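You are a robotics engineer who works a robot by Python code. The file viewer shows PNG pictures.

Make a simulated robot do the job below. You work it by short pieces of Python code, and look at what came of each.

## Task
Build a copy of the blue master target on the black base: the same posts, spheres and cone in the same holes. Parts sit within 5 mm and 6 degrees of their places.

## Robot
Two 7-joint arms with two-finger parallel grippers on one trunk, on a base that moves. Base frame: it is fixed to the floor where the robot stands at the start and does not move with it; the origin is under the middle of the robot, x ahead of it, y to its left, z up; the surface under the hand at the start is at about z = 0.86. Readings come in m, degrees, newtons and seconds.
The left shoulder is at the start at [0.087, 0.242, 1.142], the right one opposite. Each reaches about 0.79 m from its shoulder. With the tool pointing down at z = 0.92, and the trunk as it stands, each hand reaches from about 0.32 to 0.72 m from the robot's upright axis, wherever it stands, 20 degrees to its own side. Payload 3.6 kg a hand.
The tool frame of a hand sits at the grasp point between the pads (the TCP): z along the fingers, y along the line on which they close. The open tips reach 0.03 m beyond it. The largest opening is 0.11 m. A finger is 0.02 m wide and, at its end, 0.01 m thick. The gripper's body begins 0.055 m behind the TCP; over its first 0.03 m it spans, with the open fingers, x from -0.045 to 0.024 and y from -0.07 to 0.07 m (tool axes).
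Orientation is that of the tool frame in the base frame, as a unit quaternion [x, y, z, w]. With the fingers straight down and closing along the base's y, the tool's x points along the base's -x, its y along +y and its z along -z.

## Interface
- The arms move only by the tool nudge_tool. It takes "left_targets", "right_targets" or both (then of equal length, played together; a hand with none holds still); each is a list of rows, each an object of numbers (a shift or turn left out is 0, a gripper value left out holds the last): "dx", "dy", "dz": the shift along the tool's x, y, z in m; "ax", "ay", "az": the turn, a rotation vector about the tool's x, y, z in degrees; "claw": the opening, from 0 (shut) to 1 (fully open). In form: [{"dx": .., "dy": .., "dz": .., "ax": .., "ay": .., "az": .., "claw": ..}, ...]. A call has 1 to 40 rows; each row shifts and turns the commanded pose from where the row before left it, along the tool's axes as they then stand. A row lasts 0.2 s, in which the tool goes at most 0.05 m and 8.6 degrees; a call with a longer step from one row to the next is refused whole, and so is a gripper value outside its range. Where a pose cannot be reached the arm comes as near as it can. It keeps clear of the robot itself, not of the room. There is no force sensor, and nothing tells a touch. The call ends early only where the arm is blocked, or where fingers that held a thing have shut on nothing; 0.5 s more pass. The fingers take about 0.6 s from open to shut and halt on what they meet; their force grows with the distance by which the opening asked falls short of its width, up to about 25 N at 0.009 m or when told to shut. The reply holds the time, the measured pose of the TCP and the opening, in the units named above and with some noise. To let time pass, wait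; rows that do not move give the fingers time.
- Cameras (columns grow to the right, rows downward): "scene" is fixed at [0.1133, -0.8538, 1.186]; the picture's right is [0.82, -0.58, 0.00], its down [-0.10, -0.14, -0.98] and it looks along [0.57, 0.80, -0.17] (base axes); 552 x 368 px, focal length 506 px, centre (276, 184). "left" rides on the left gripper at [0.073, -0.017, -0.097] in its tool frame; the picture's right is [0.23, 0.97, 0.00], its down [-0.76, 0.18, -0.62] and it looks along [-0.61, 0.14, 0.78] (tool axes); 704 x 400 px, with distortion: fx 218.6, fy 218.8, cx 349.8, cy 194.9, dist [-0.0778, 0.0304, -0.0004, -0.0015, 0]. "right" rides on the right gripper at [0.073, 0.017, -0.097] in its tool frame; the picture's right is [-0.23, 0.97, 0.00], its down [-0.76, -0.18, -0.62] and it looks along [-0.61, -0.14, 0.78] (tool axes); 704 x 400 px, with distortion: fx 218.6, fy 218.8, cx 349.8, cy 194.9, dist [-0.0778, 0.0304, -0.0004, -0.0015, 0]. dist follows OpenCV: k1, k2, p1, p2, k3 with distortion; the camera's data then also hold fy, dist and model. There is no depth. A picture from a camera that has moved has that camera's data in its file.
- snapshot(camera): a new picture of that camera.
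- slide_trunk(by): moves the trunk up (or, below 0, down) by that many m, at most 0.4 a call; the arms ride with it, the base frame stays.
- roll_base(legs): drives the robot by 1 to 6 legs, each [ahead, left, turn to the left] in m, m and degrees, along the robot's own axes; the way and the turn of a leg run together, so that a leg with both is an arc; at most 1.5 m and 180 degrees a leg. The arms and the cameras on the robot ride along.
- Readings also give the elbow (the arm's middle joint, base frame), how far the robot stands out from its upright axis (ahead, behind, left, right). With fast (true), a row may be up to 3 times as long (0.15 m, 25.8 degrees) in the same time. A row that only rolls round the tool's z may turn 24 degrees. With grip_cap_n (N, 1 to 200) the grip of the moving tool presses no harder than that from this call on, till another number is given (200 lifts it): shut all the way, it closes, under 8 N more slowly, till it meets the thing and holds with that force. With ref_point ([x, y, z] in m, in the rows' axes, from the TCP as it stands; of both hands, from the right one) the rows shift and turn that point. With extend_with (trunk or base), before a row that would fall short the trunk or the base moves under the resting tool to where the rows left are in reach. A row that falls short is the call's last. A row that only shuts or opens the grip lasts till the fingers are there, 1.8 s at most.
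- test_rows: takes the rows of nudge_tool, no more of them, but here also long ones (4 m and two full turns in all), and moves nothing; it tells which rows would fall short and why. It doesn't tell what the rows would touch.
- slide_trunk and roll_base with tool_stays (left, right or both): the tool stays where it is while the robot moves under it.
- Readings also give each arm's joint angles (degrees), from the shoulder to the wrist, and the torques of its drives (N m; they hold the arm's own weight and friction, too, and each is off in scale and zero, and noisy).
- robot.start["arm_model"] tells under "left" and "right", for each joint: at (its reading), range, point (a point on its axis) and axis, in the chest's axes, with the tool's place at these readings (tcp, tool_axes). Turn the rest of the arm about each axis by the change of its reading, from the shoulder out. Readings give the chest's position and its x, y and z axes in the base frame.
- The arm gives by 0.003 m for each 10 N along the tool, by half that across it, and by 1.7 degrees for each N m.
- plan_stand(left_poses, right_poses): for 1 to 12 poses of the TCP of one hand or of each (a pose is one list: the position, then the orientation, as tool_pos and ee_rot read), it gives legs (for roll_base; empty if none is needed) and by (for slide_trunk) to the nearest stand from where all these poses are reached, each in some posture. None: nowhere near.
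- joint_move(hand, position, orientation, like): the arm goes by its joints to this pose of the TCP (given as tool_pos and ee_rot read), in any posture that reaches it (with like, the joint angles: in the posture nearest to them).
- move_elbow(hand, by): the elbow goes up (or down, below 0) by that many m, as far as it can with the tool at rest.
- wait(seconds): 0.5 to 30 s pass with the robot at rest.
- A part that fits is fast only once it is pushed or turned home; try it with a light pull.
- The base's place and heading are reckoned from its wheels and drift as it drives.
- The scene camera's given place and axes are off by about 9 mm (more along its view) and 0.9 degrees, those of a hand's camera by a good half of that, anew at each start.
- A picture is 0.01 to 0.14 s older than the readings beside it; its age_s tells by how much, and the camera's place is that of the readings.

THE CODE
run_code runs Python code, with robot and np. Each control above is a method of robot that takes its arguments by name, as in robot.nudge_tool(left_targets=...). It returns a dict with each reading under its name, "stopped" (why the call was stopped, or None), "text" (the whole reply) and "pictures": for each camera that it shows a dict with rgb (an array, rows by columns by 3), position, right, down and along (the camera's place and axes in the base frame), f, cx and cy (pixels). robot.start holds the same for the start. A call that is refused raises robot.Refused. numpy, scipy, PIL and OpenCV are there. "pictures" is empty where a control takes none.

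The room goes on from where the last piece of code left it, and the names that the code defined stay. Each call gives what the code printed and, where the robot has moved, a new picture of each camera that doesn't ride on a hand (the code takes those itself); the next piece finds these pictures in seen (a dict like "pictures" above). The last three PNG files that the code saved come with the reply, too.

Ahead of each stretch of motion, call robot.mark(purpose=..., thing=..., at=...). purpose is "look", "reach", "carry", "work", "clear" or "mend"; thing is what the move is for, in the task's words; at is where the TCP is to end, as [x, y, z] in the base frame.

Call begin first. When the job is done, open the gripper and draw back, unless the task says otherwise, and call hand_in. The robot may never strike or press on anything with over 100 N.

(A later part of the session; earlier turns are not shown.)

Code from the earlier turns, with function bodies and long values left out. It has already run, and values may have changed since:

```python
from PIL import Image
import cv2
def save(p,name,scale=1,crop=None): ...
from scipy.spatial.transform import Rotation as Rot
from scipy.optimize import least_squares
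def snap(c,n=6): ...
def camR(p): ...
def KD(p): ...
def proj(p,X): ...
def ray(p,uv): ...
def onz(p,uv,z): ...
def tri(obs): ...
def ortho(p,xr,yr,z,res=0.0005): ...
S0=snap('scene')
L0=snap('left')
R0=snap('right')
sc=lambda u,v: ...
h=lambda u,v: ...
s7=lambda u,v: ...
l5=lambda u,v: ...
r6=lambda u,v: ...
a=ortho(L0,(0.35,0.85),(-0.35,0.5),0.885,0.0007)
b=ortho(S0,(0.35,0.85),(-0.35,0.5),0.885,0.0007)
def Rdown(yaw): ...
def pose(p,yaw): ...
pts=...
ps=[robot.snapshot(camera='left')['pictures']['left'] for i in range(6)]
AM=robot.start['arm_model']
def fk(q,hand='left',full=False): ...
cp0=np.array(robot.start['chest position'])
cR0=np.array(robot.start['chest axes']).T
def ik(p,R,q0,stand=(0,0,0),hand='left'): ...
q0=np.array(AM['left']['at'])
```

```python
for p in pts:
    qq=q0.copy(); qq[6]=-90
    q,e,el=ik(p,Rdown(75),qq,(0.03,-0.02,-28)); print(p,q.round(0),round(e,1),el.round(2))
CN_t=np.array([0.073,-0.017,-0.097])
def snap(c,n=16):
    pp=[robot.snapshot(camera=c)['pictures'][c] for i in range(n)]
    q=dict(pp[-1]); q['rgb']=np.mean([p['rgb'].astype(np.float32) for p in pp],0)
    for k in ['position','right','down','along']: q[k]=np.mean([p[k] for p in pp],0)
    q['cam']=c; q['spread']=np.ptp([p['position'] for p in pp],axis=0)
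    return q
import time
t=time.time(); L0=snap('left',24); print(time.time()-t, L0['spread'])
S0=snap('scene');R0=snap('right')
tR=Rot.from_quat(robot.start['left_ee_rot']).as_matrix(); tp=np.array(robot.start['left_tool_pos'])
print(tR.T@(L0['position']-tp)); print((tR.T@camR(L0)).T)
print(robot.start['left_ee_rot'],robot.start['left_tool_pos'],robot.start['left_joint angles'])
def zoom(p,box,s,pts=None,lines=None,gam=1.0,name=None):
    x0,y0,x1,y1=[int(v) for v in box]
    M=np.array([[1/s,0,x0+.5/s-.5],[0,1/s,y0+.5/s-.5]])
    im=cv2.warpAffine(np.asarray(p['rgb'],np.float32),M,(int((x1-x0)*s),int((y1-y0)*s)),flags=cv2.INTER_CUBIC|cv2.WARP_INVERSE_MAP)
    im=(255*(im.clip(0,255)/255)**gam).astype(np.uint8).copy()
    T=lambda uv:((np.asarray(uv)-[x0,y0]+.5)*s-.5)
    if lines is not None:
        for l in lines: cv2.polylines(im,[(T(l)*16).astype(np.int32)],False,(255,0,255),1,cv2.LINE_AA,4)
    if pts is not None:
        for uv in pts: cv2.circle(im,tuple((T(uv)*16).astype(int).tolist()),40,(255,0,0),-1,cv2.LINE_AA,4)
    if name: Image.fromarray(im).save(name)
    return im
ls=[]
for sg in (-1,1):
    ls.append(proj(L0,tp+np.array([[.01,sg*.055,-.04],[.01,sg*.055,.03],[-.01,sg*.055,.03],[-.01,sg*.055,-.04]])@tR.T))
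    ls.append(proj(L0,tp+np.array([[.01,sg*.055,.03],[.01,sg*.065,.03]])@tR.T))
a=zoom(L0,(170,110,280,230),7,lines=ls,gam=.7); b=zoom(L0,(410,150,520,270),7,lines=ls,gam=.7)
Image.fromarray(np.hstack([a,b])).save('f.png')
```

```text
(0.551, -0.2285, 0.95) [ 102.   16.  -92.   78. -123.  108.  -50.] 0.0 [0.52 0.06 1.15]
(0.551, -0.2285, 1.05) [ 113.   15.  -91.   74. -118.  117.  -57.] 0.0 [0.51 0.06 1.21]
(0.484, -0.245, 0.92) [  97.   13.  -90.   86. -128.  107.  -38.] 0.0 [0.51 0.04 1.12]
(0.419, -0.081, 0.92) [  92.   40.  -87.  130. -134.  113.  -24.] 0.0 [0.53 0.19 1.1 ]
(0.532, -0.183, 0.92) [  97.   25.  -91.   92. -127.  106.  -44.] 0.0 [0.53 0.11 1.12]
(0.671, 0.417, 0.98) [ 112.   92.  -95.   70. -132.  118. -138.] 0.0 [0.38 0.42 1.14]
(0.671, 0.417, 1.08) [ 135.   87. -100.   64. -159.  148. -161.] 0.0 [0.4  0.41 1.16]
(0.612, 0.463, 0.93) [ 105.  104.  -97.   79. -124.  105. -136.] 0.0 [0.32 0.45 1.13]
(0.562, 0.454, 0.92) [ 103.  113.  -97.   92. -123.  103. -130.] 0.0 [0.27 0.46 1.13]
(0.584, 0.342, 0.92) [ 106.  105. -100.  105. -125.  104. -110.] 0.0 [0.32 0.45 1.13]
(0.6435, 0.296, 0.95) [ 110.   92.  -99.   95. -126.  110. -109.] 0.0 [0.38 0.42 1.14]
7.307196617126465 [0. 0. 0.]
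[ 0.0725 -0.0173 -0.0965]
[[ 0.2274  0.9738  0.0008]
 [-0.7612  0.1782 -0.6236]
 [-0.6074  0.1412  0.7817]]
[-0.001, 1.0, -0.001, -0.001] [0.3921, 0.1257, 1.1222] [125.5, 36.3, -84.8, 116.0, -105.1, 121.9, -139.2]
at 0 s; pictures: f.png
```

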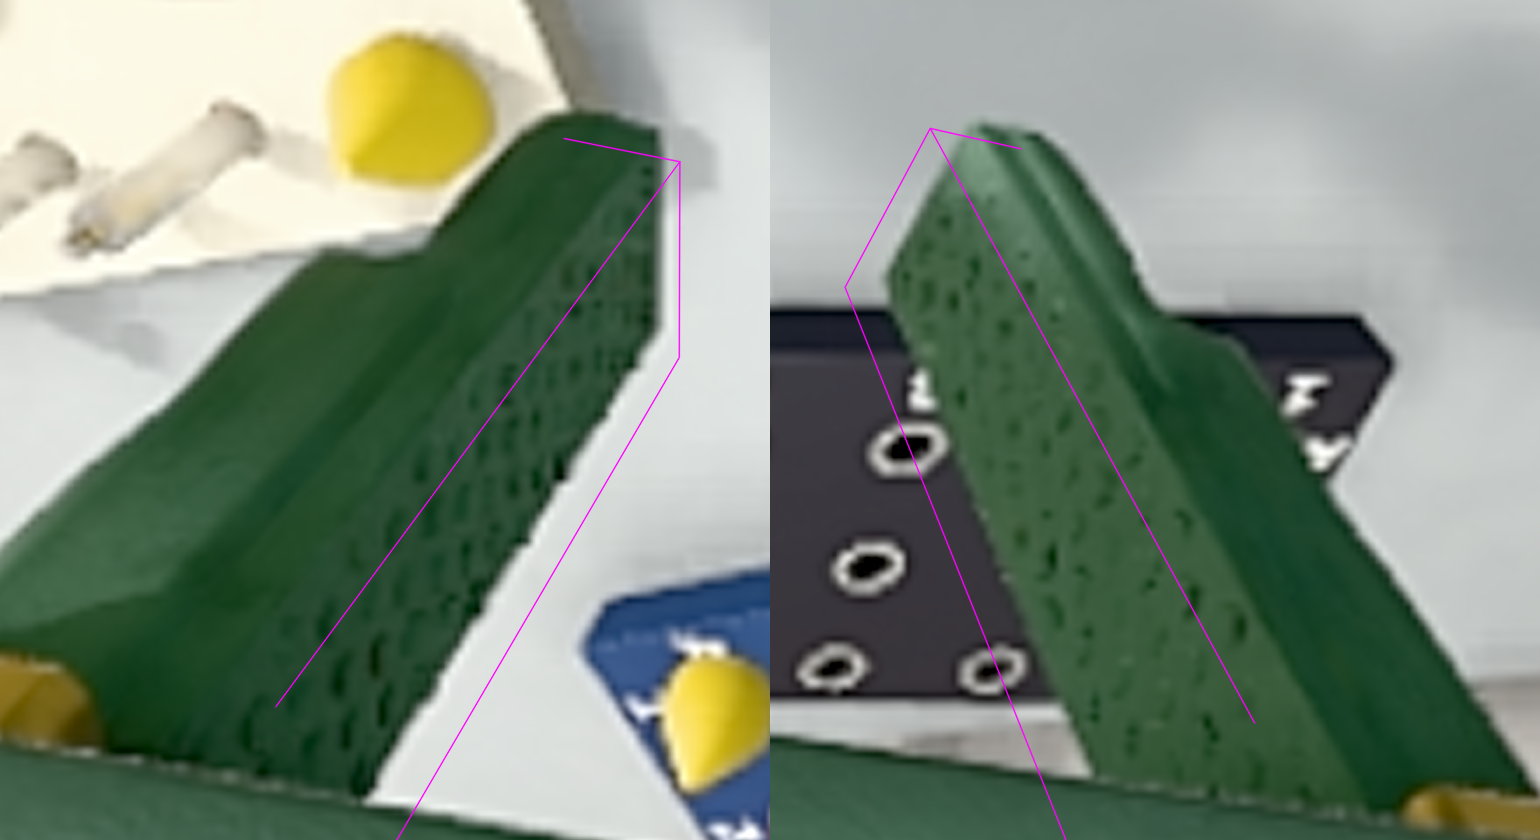

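```python
LOG=[]
robot.mark(purpose='reach',thing='longest post in the tray',at=[0.436,-0.093,1.122])
r=robot.roll_base(legs=[[0.035,-0.012,-28]])
print(r['text']); LOG.append(r)
L1=snap('left'); R1=snap('right',6)
print({k:v for k,v in L1.items() if k!='rgb'})
save(L1,'left.png',2); save(R1,'right.png',1.5)
```

```text
time: 2.3
left_tool_pos: [0.4362, -0.0908, 1.1208]
left_ee_rot: [0.239, 0.971, 0.0, -0.001]
left_finger_gap: 0.1101
left_joint angles: [125.5, 36.4, -84.9, 116.0, -105.1, 121.9, -139.2]
left_joint torques: [8.78, 0.03, 4.93, -1.59, -0.18, 0.05, 0.15]
left_elbow: [0.5109, 0.1807, 1.2589]
right_tool_pos: [0.2823, -0.344, 1.1233]
right_ee_rot: [0.24, 0.971, -0.001, -0.001]
right_finger_gap: 0.1099
right_joint angles: [121.7, 44.6, -78.6, 122.0, -109.7, 129.9, -144.9]
right_joint torques: [16.34, -1.16, 4.31, -3.44, 0.02, -0.01, 0.04]
right_elbow: [0.0989, -0.5555, 1.2346]
trunk travel left (down, up): [-0.259, 0.504]
robot x, y, heading: [0.029, -0.0207, -27.7]
stands out: [0.451, 0.302, 0.466, 0.507]
chest position: [0.0897, -0.0513, 1.1465]
chest axes: [[0.869, -0.458, -0.1874], [0.4662, 0.8847, -0.0002], [0.1658, -0.0872, 0.9823]]
{'position': array([ 0.3631, -0.0729,  1.2178]), 'right': array([ 0.2527,  0.9675, -0.0023]), 'down': array([ 0.7576, -0.1964,  0.6224]), 'along': array([ 0.6018, -0.159 , -0.7827]), 'f': 218.6, 'cx': 349.8, 'cy': 194.9, 'fy': 218.8, 'dist': array([-0.0778,  0.0304, -0.0004, -0.0015,  0.    ]), 'model': 'radial', 'age_s': 0.038, 'cam': 'left', 'spread': array([0., 0., 0.])}
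at 2 s; pictures: scene, left.png, right.png
```

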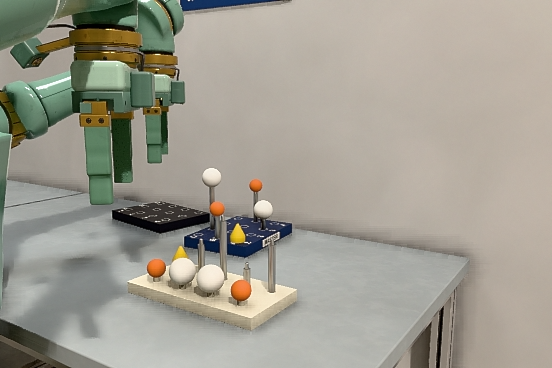

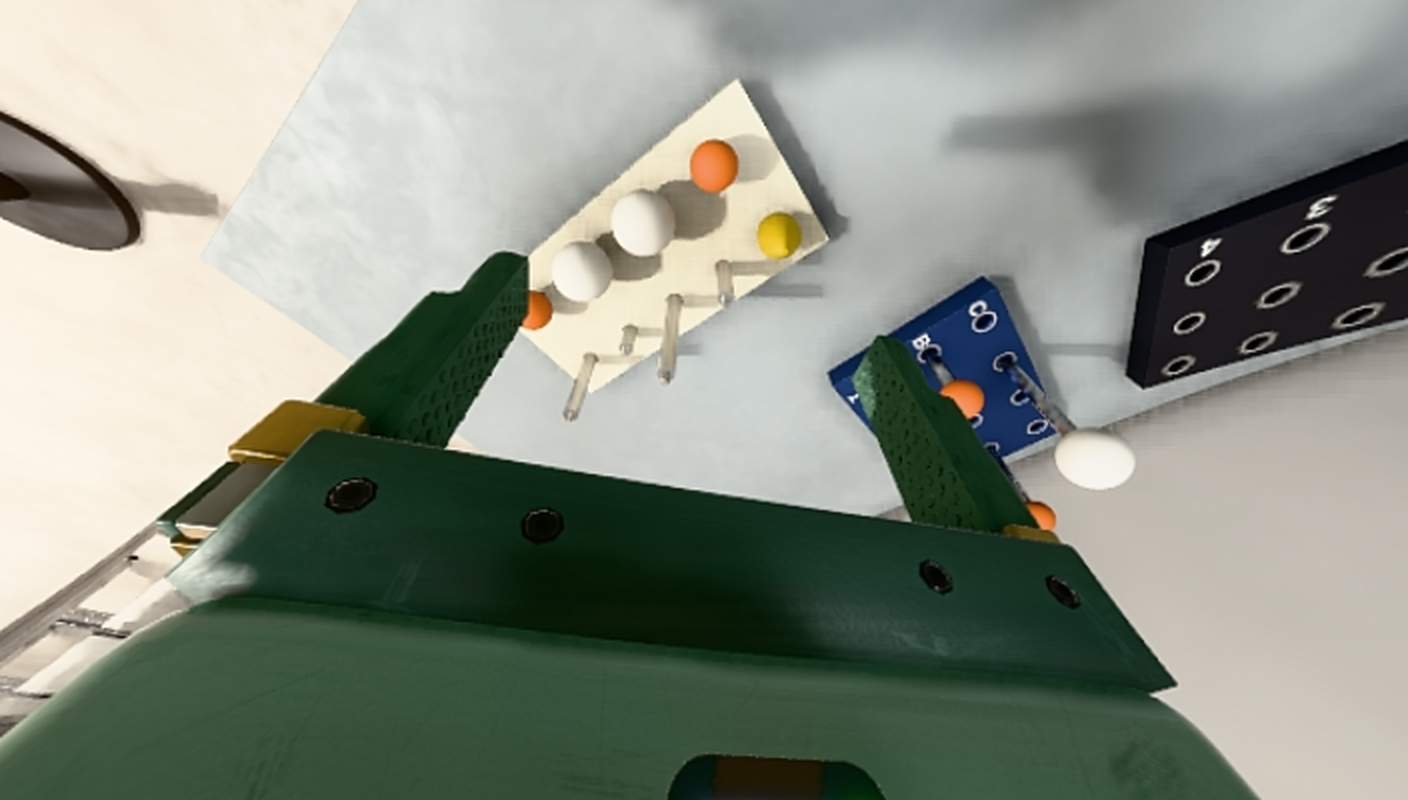

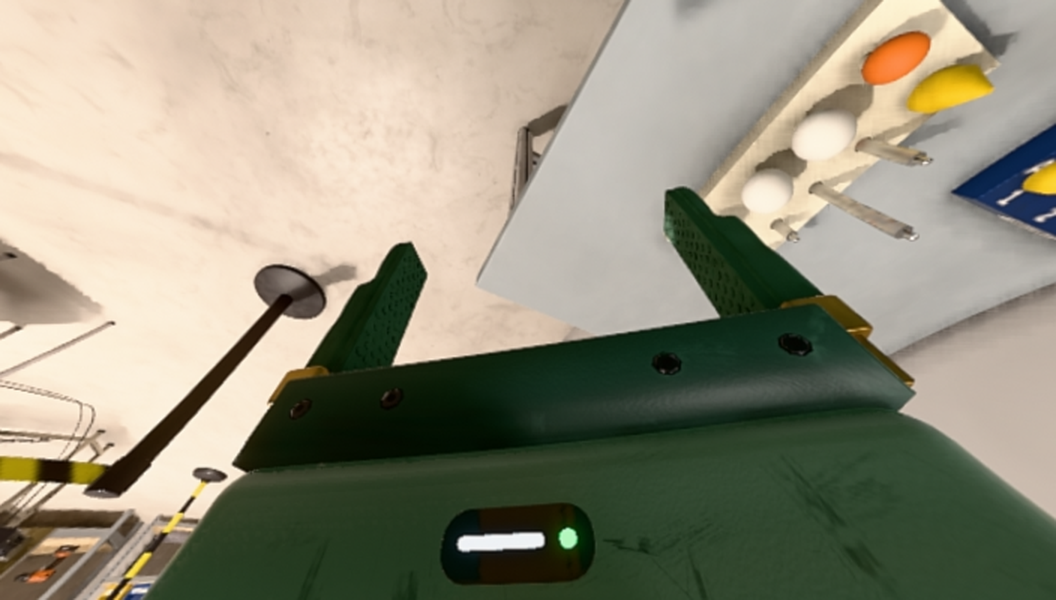

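```python
cmd_p=np.array([0.4362,-0.0912,1.1214]); cmd_R=Rdown(-27.7)
def mkrows(seq,p=None,R=None):
    p=cmd_p.copy() if p is None else p; R=cmd_R.copy() if R is None else R; rows=[]
    for s in seq:
        d=R.T@(np.array(s[0])-p); a=Rot.from_matrix(R.T@s[1]).as_rotvec(degrees=True)
        row=dict(zip(['dx','dy','dz','ax','ay','az'],[float(round(v,7)) for v in np.r_[d,a]]))
        if len(s)>2 and s[2] is not None: row['claw']=float(s[2])
        rows.append(row); p=np.array(s[0],float); R=s[1]
    return rows
R75=Rdown(75)
route=[(0.514,-0.137,1.05),(0.514,-0.137,0.97),(0.514,-0.137,1.07),(0.5,0.1,1.07),(0.671,0.417,1.04),(0.671,0.417,0.97),(0.671,0.417,1.09),(0.551,-0.2285,1.07),(0.551,-0.2285,0.95)]
print(robot.test_rows(left_targets=mkrows([(p,R75) for p in route]))['text'])
route=[(0.484,-0.245,1.0),(0.484,-0.245,0.92),(0.484,-0.245,1.0),(0.5,0.1,1.0),(0.612,0.463,1.0),(0.612,0.463,0.93),(0.562,0.454,0.92),(0.419,-0.081,1.0),(0.419,-0.081,0.92)]
print(robot.test_rows(left_targets=mkrows([(p,R75) for p in route]))['text'])
S1=snap('scene')
zoom(S1,(0,0,220,230),4,name='s.png');
zoom(L1,(250,30,430,220),6,name='l.png');
zoom(R1,(460,0,704,180),6,name='r.png');
```

```text
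every row is in reach
every row is in reach
at 2 s; pictures: scene, s.png, l.png, r.png
```

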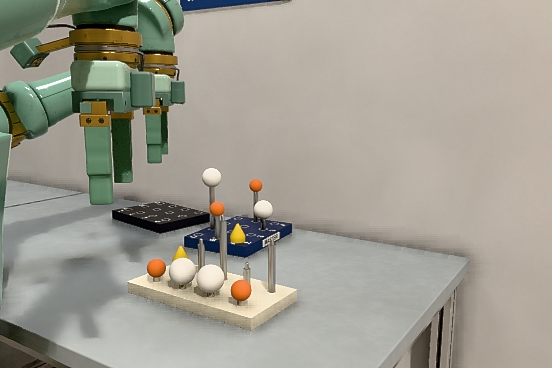

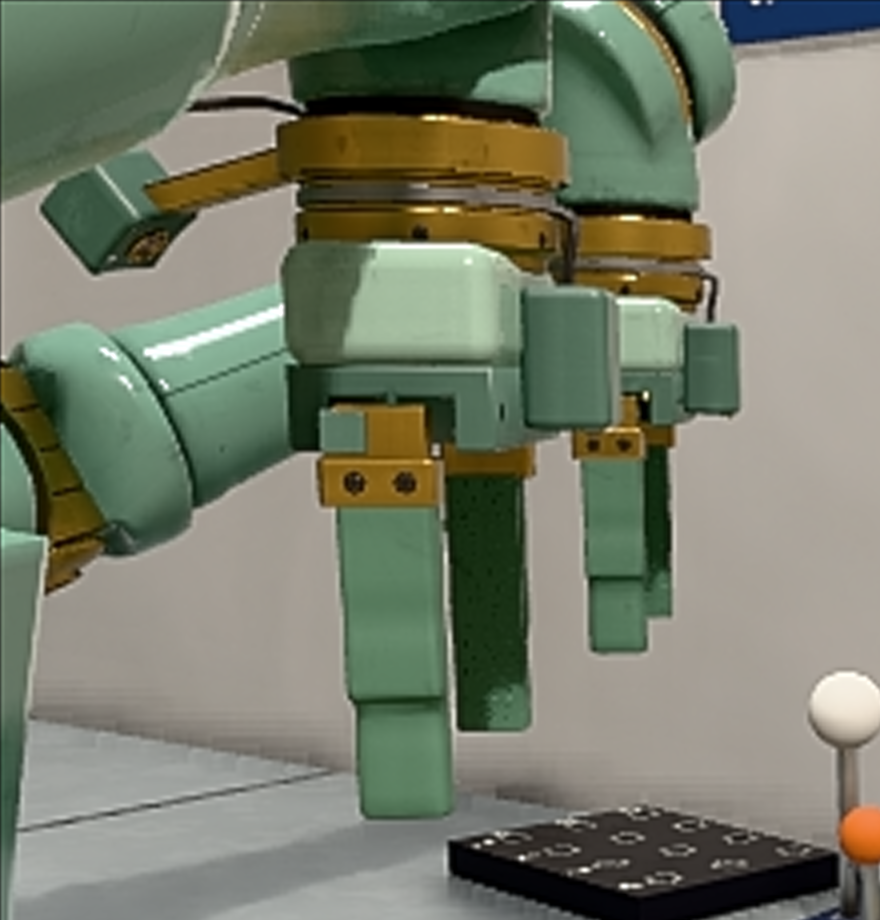

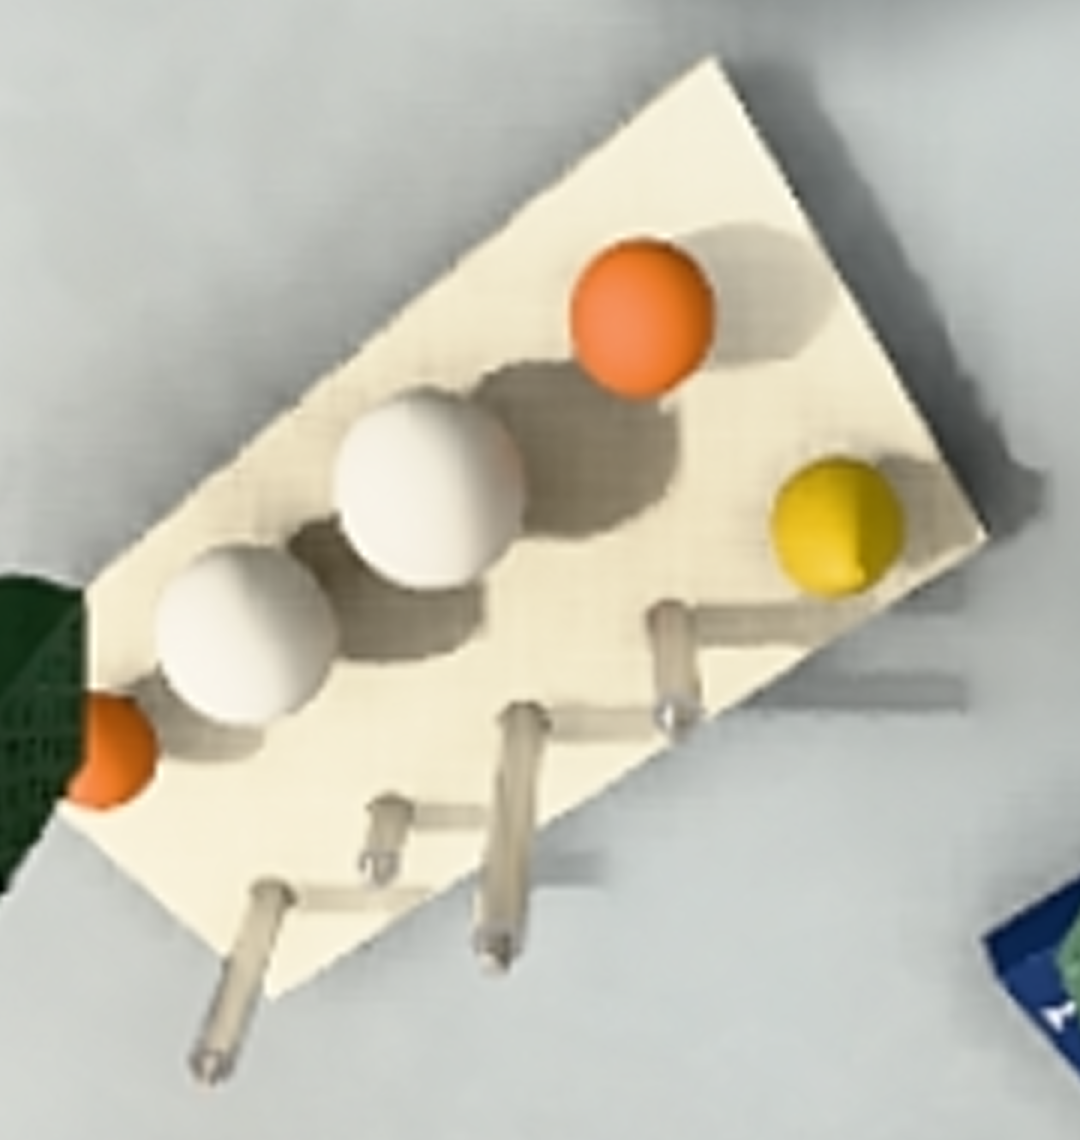

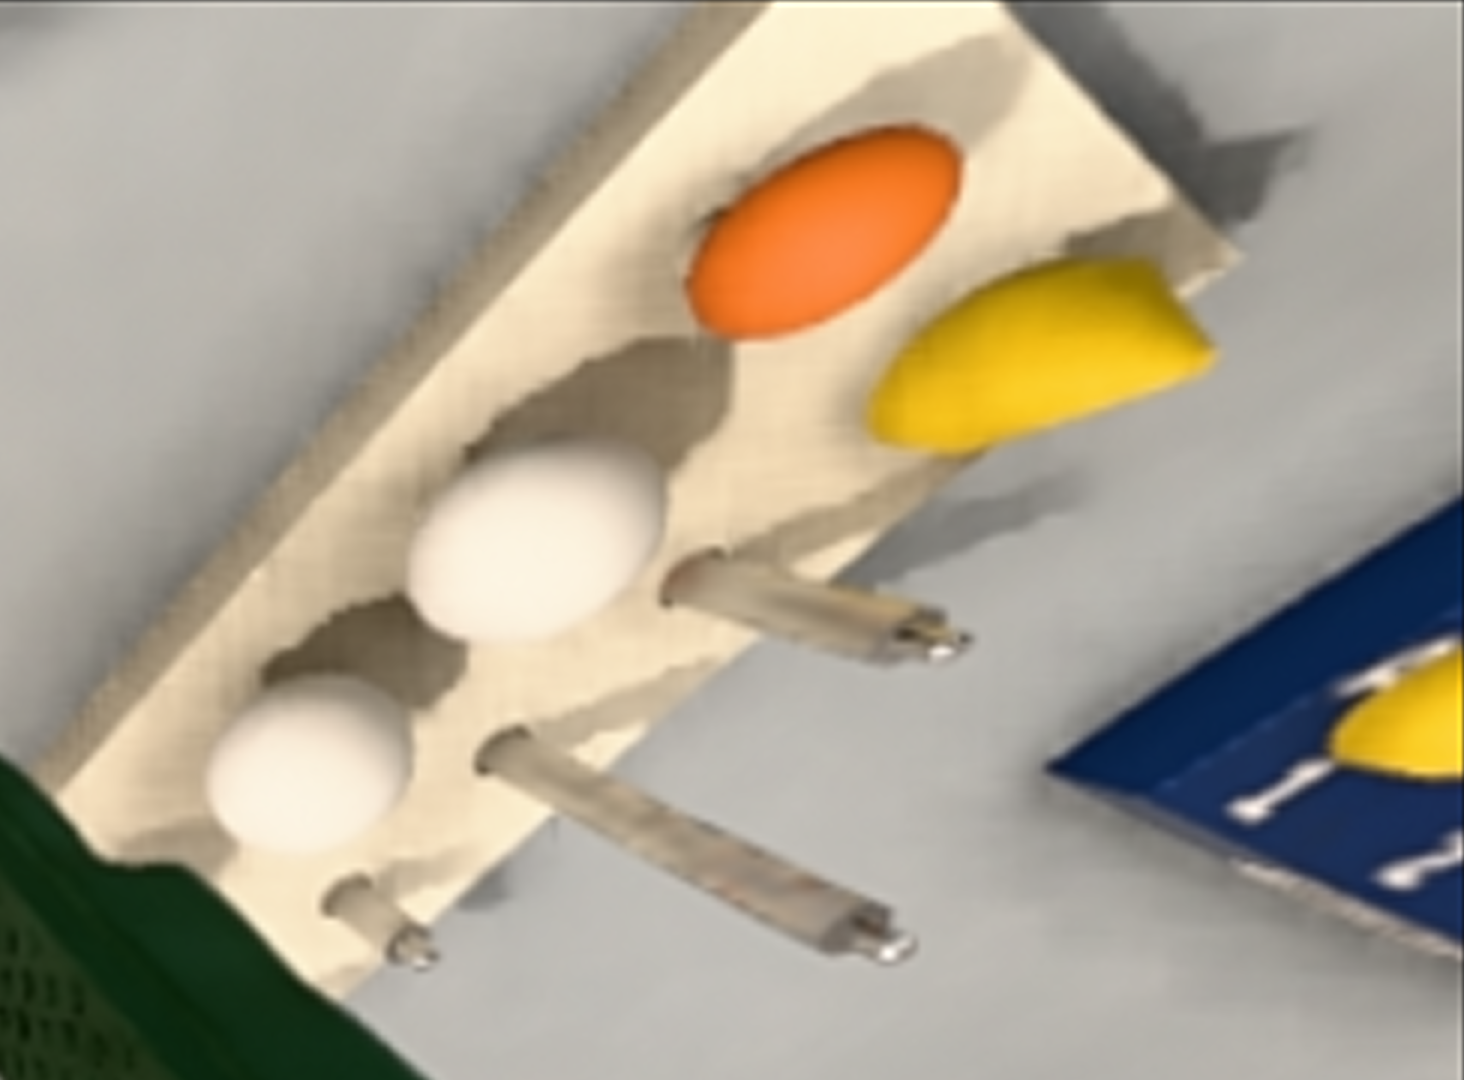

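```python
from scipy.spatial.transform import Slerp
cmd_claw=1.0
def play(seq,verbose=True,**kw):
    global cmd_p,cmd_R,cmd_claw,last
    r=robot.nudge_tool(left_targets=mkrows(seq),**kw)
    cmd_p=np.array(seq[-1][0],float); cmd_R=seq[-1][1]
    for s in seq:
        if len(s)>2 and s[2] is not None: cmd_claw=s[2]
    r['cmd_p']=cmd_p.copy(); r['cmd_R']=cmd_R.copy(); LOG.append(r); last=r
    if verbose or r['stopped']: rep(r)
    if r['stopped']: print(r['text'])
    return r
def rep(r):
    Rm=Rot.from_quat(r['left_ee_rot']).as_matrix()
    print('t',r['time'],'stop',r['stopped'],'pos',r['left_tool_pos'],'err mm',((np.array(r['left_tool_pos'])-cmd_p)*1000).round(1),'rot',Rot.from_matrix(Rm@cmd_R.T).as_rotvec(degrees=True).round(2),'gap',r['left_finger_gap'],'\n   q',r['left_joint angles'],'tau',r['left_joint torques'],'chest',r['chest position'])
def path(wps,R=None,claw=None,step=0.045,rad=0.04,acc=0.015,cl_from=0.0):
    # rounded polyline with eased speed
    P=[cmd_p.copy()]+[np.array(w,float) for w in wps]; Q=[P[0]]
    for i in range(1,len(P)-1):
        a=P[i-1]-P[i]; b=P[i+1]-P[i]; la=np.linalg.norm(a); lb=np.linalg.norm(b)
        ra=min(rad,la*.5); rb=min(rad,lb*.5)
        for t in np.linspace(0,1,12): Q.append(P[i]+(1-t)**2*a/la*ra+t*t*b/lb*rb)
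    Q.append(P[-1]); Q=np.array(Q); s=np.r_[0,np.cumsum(np.linalg.norm(np.diff(Q,axis=0),axis=1))]
    R=cmd_R if R is None else R; rv=Rot.from_matrix(cmd_R.T@R).as_rotvec(); ang=np.degrees(np.linalg.norm(rv))
    n=1
    while True:
        v=np.minimum(step,acc*np.minimum(np.arange(1,n+1),np.arange(n,0,-1)))
        if v.sum()>=s[-1] and v.max()/v.sum()*ang<8.4: break
        n+=1
    u=np.cumsum(v)/v.sum()
    return [(np.array([np.interp(x*s[-1],s,Q[:,k]) for k in range(3)]),cmd_R@Rot.from_rotvec(rv*x).as_matrix(),None if claw is None or x<=cl_from else cmd_claw+(claw-cmd_claw)*min(1,(x-cl_from)/(1-cl_from)*1.3)) for x in u]
robot.mark(purpose='reach',thing='longest post in the tray',at=[0.514,-0.137,1.04])
r=play(path([(0.514,-0.137,1.04)],R75,0.42))
print(r['text'], r['pictures'].keys())
L2=snap('left'); print({k:v for k,v in L2.items() if k!='rgb'})
for c in r['pictures']: print(c,{k:v for k,v in r['pictures'][c].items() if k!='rgb'})
save(L2,'left.png',2)
```

```text
t 6.2 stop None pos [0.513, -0.1372, 1.0389] err mm [-1.  -0.2 -1.1] rot [-0.05  0.25 -0.27] gap 0.0465 
   q [108.6, 32.0, -83.7, 102.4, -123.1, 122.1, -48.1] tau [11.45, 0.5, 5.7, -0.41, -0.14, 0.15, 0.11] chest [0.0903, -0.0508, 1.1439]
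time: 6.2
left_tool_pos: [0.513, -0.1372, 1.0389]
left_ee_rot: [-0.607, 0.795, 0.001, -0.002]
left_finger_gap: 0.0465
left_joint angles: [108.6, 32.0, -83.7, 102.4, -123.1, 122.1, -48.1]
left_joint torques: [11.45, 0.5, 5.7, -0.41, -0.14, 0.15, 0.11]
left_elbow: [0.5277, 0.1498, 1.1818]
right_tool_pos: [0.2824, -0.3441, 1.1232]
right_ee_rot: [0.24, 0.971, -0.001, -0.001]
right_finger_gap: 0.1099
right_joint angles: [121.9, 44.6, -78.5, 121.9, -109.7, 130.0, -144.9]
right_joint torques: [16.08, -1.0, 4.48, -3.5, 0.03, 0.02, 0.06]
right_elbow: [0.0989, -0.5555, 1.2346]
left joints allow a turn about the tool's z of: [130.0, -240.0]
trunk travel left (down, up): [-0.259, 0.504]
robot x, y, heading: [0.029, -0.0207, -27.7]
stands out: [0.542, 0.302, 0.446, 0.507]
chest position: [0.0903, -0.0508, 1.1439]
chest axes: [[0.8689, -0.4578, -0.1883], [0.4661, 0.8847, 0.0], [0.1666, -0.0878, 0.9821]] dict_keys([])
{'position': array([ 0.5103, -0.2127,  1.1371]), 'right': array([-0.9993,  0.0372,  0.0057]), 'down': array([0.0327, 0.7825, 0.6219]), 'along': array([ 0.0188,  0.6216, -0.7831]), 'f': 218.6, 'cx': 349.8, 'cy': 194.9, 'fy': 218.8, 'dist': array([-0.0778,  0.0304, -0.0004, -0.0015,  0.    ]), 'model': 'radial', 'age_s': 0.03, 'cam': 'left', 'spread': array([0., 0., 0.])}
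at 6 s; pictures: scene, left.png
```

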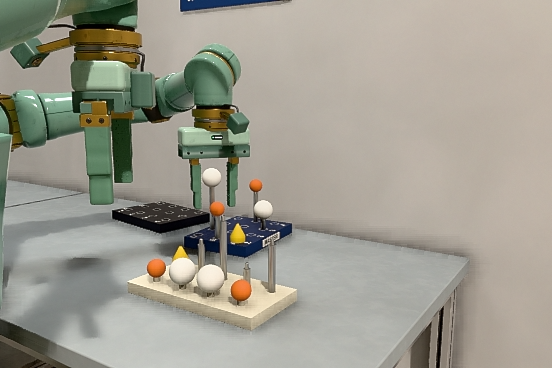

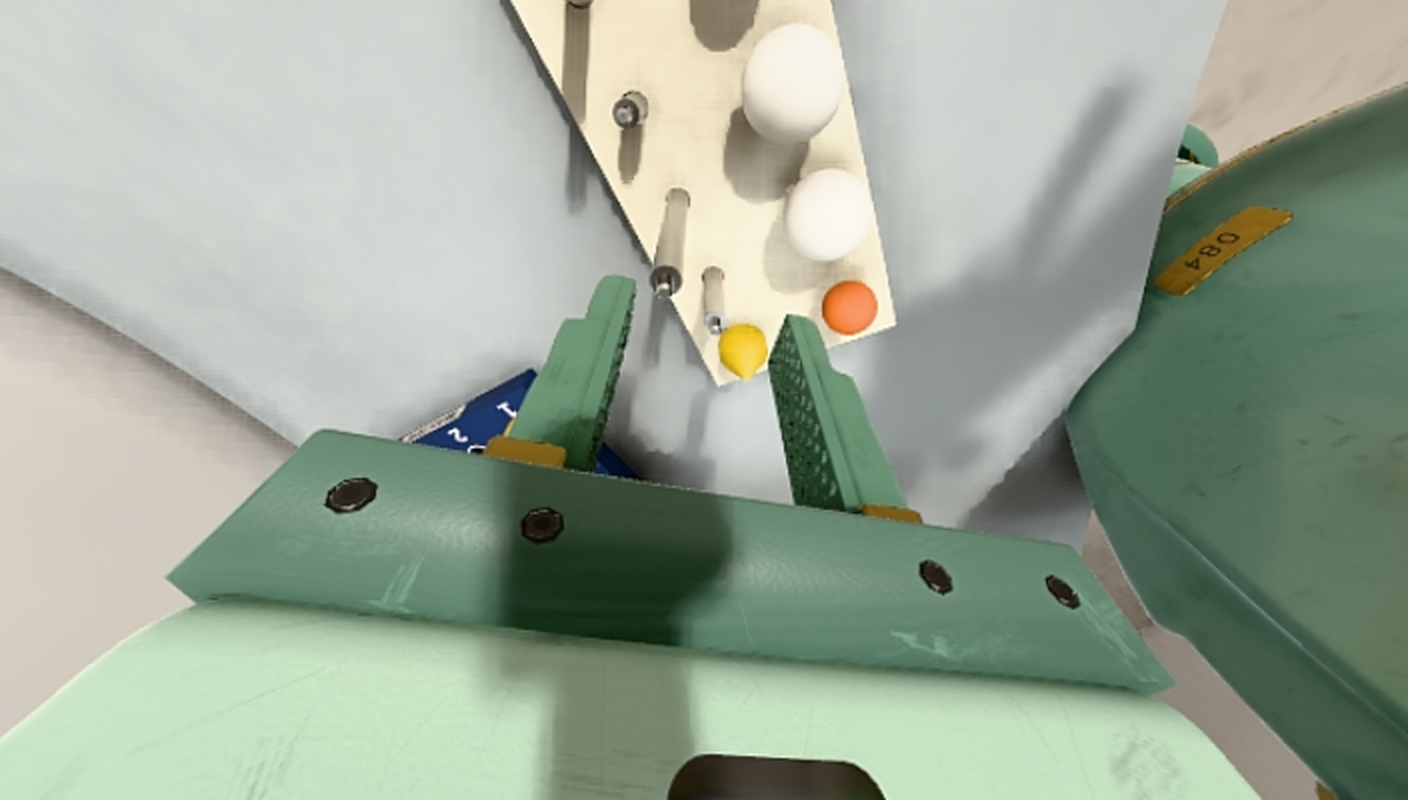

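```python
R2=snap('right'); S2=snap('scene')
zoom(L2,(270,0,470,260),6,name='l.png');
zoom(R2,(460,0,704,220),5,name='r.png');
zoom(S2,(120,150,310,335),6,name='s.png');
print({k:v for k,v in R1.items() if k!='rgb'});print({k:v for k,v in R2.items() if k!='rgb'})
```

```text
{'position': array([ 0.2267, -0.2951,  1.2213]), 'right': array([ 0.6558,  0.755 , -0.0005]), 'down': array([ 0.5914, -0.5131,  0.6221]), 'along': array([ 0.4694, -0.4082, -0.7829]), 'f': 218.6, 'cx': 349.8, 'cy': 194.9, 'fy': 218.8, 'dist': array([-0.0778,  0.0304, -0.0004, -0.0015,  0.    ]), 'model': 'radial', 'age_s': 0.029, 'cam': 'right', 'spread': array([0., 0., 0.])}
{'position': array([ 0.2268, -0.2953,  1.2212]), 'right': array([ 0.6556,  0.7551, -0.0004]), 'down': array([ 0.5915, -0.5132,  0.6219]), 'along': array([ 0.4695, -0.4079, -0.783 ]), 'f': 218.6, 'cx': 349.8, 'cy': 194.9, 'fy': 218.8, 'dist': array([-0.0778,  0.0304, -0.0004, -0.0015,  0.    ]), 'model': 'radial', 'age_s': 0.021, 'cam': 'right', 'spread': array([0., 0., 0.])}
at 6 s; pictures: l.png, r.png, s.png
```

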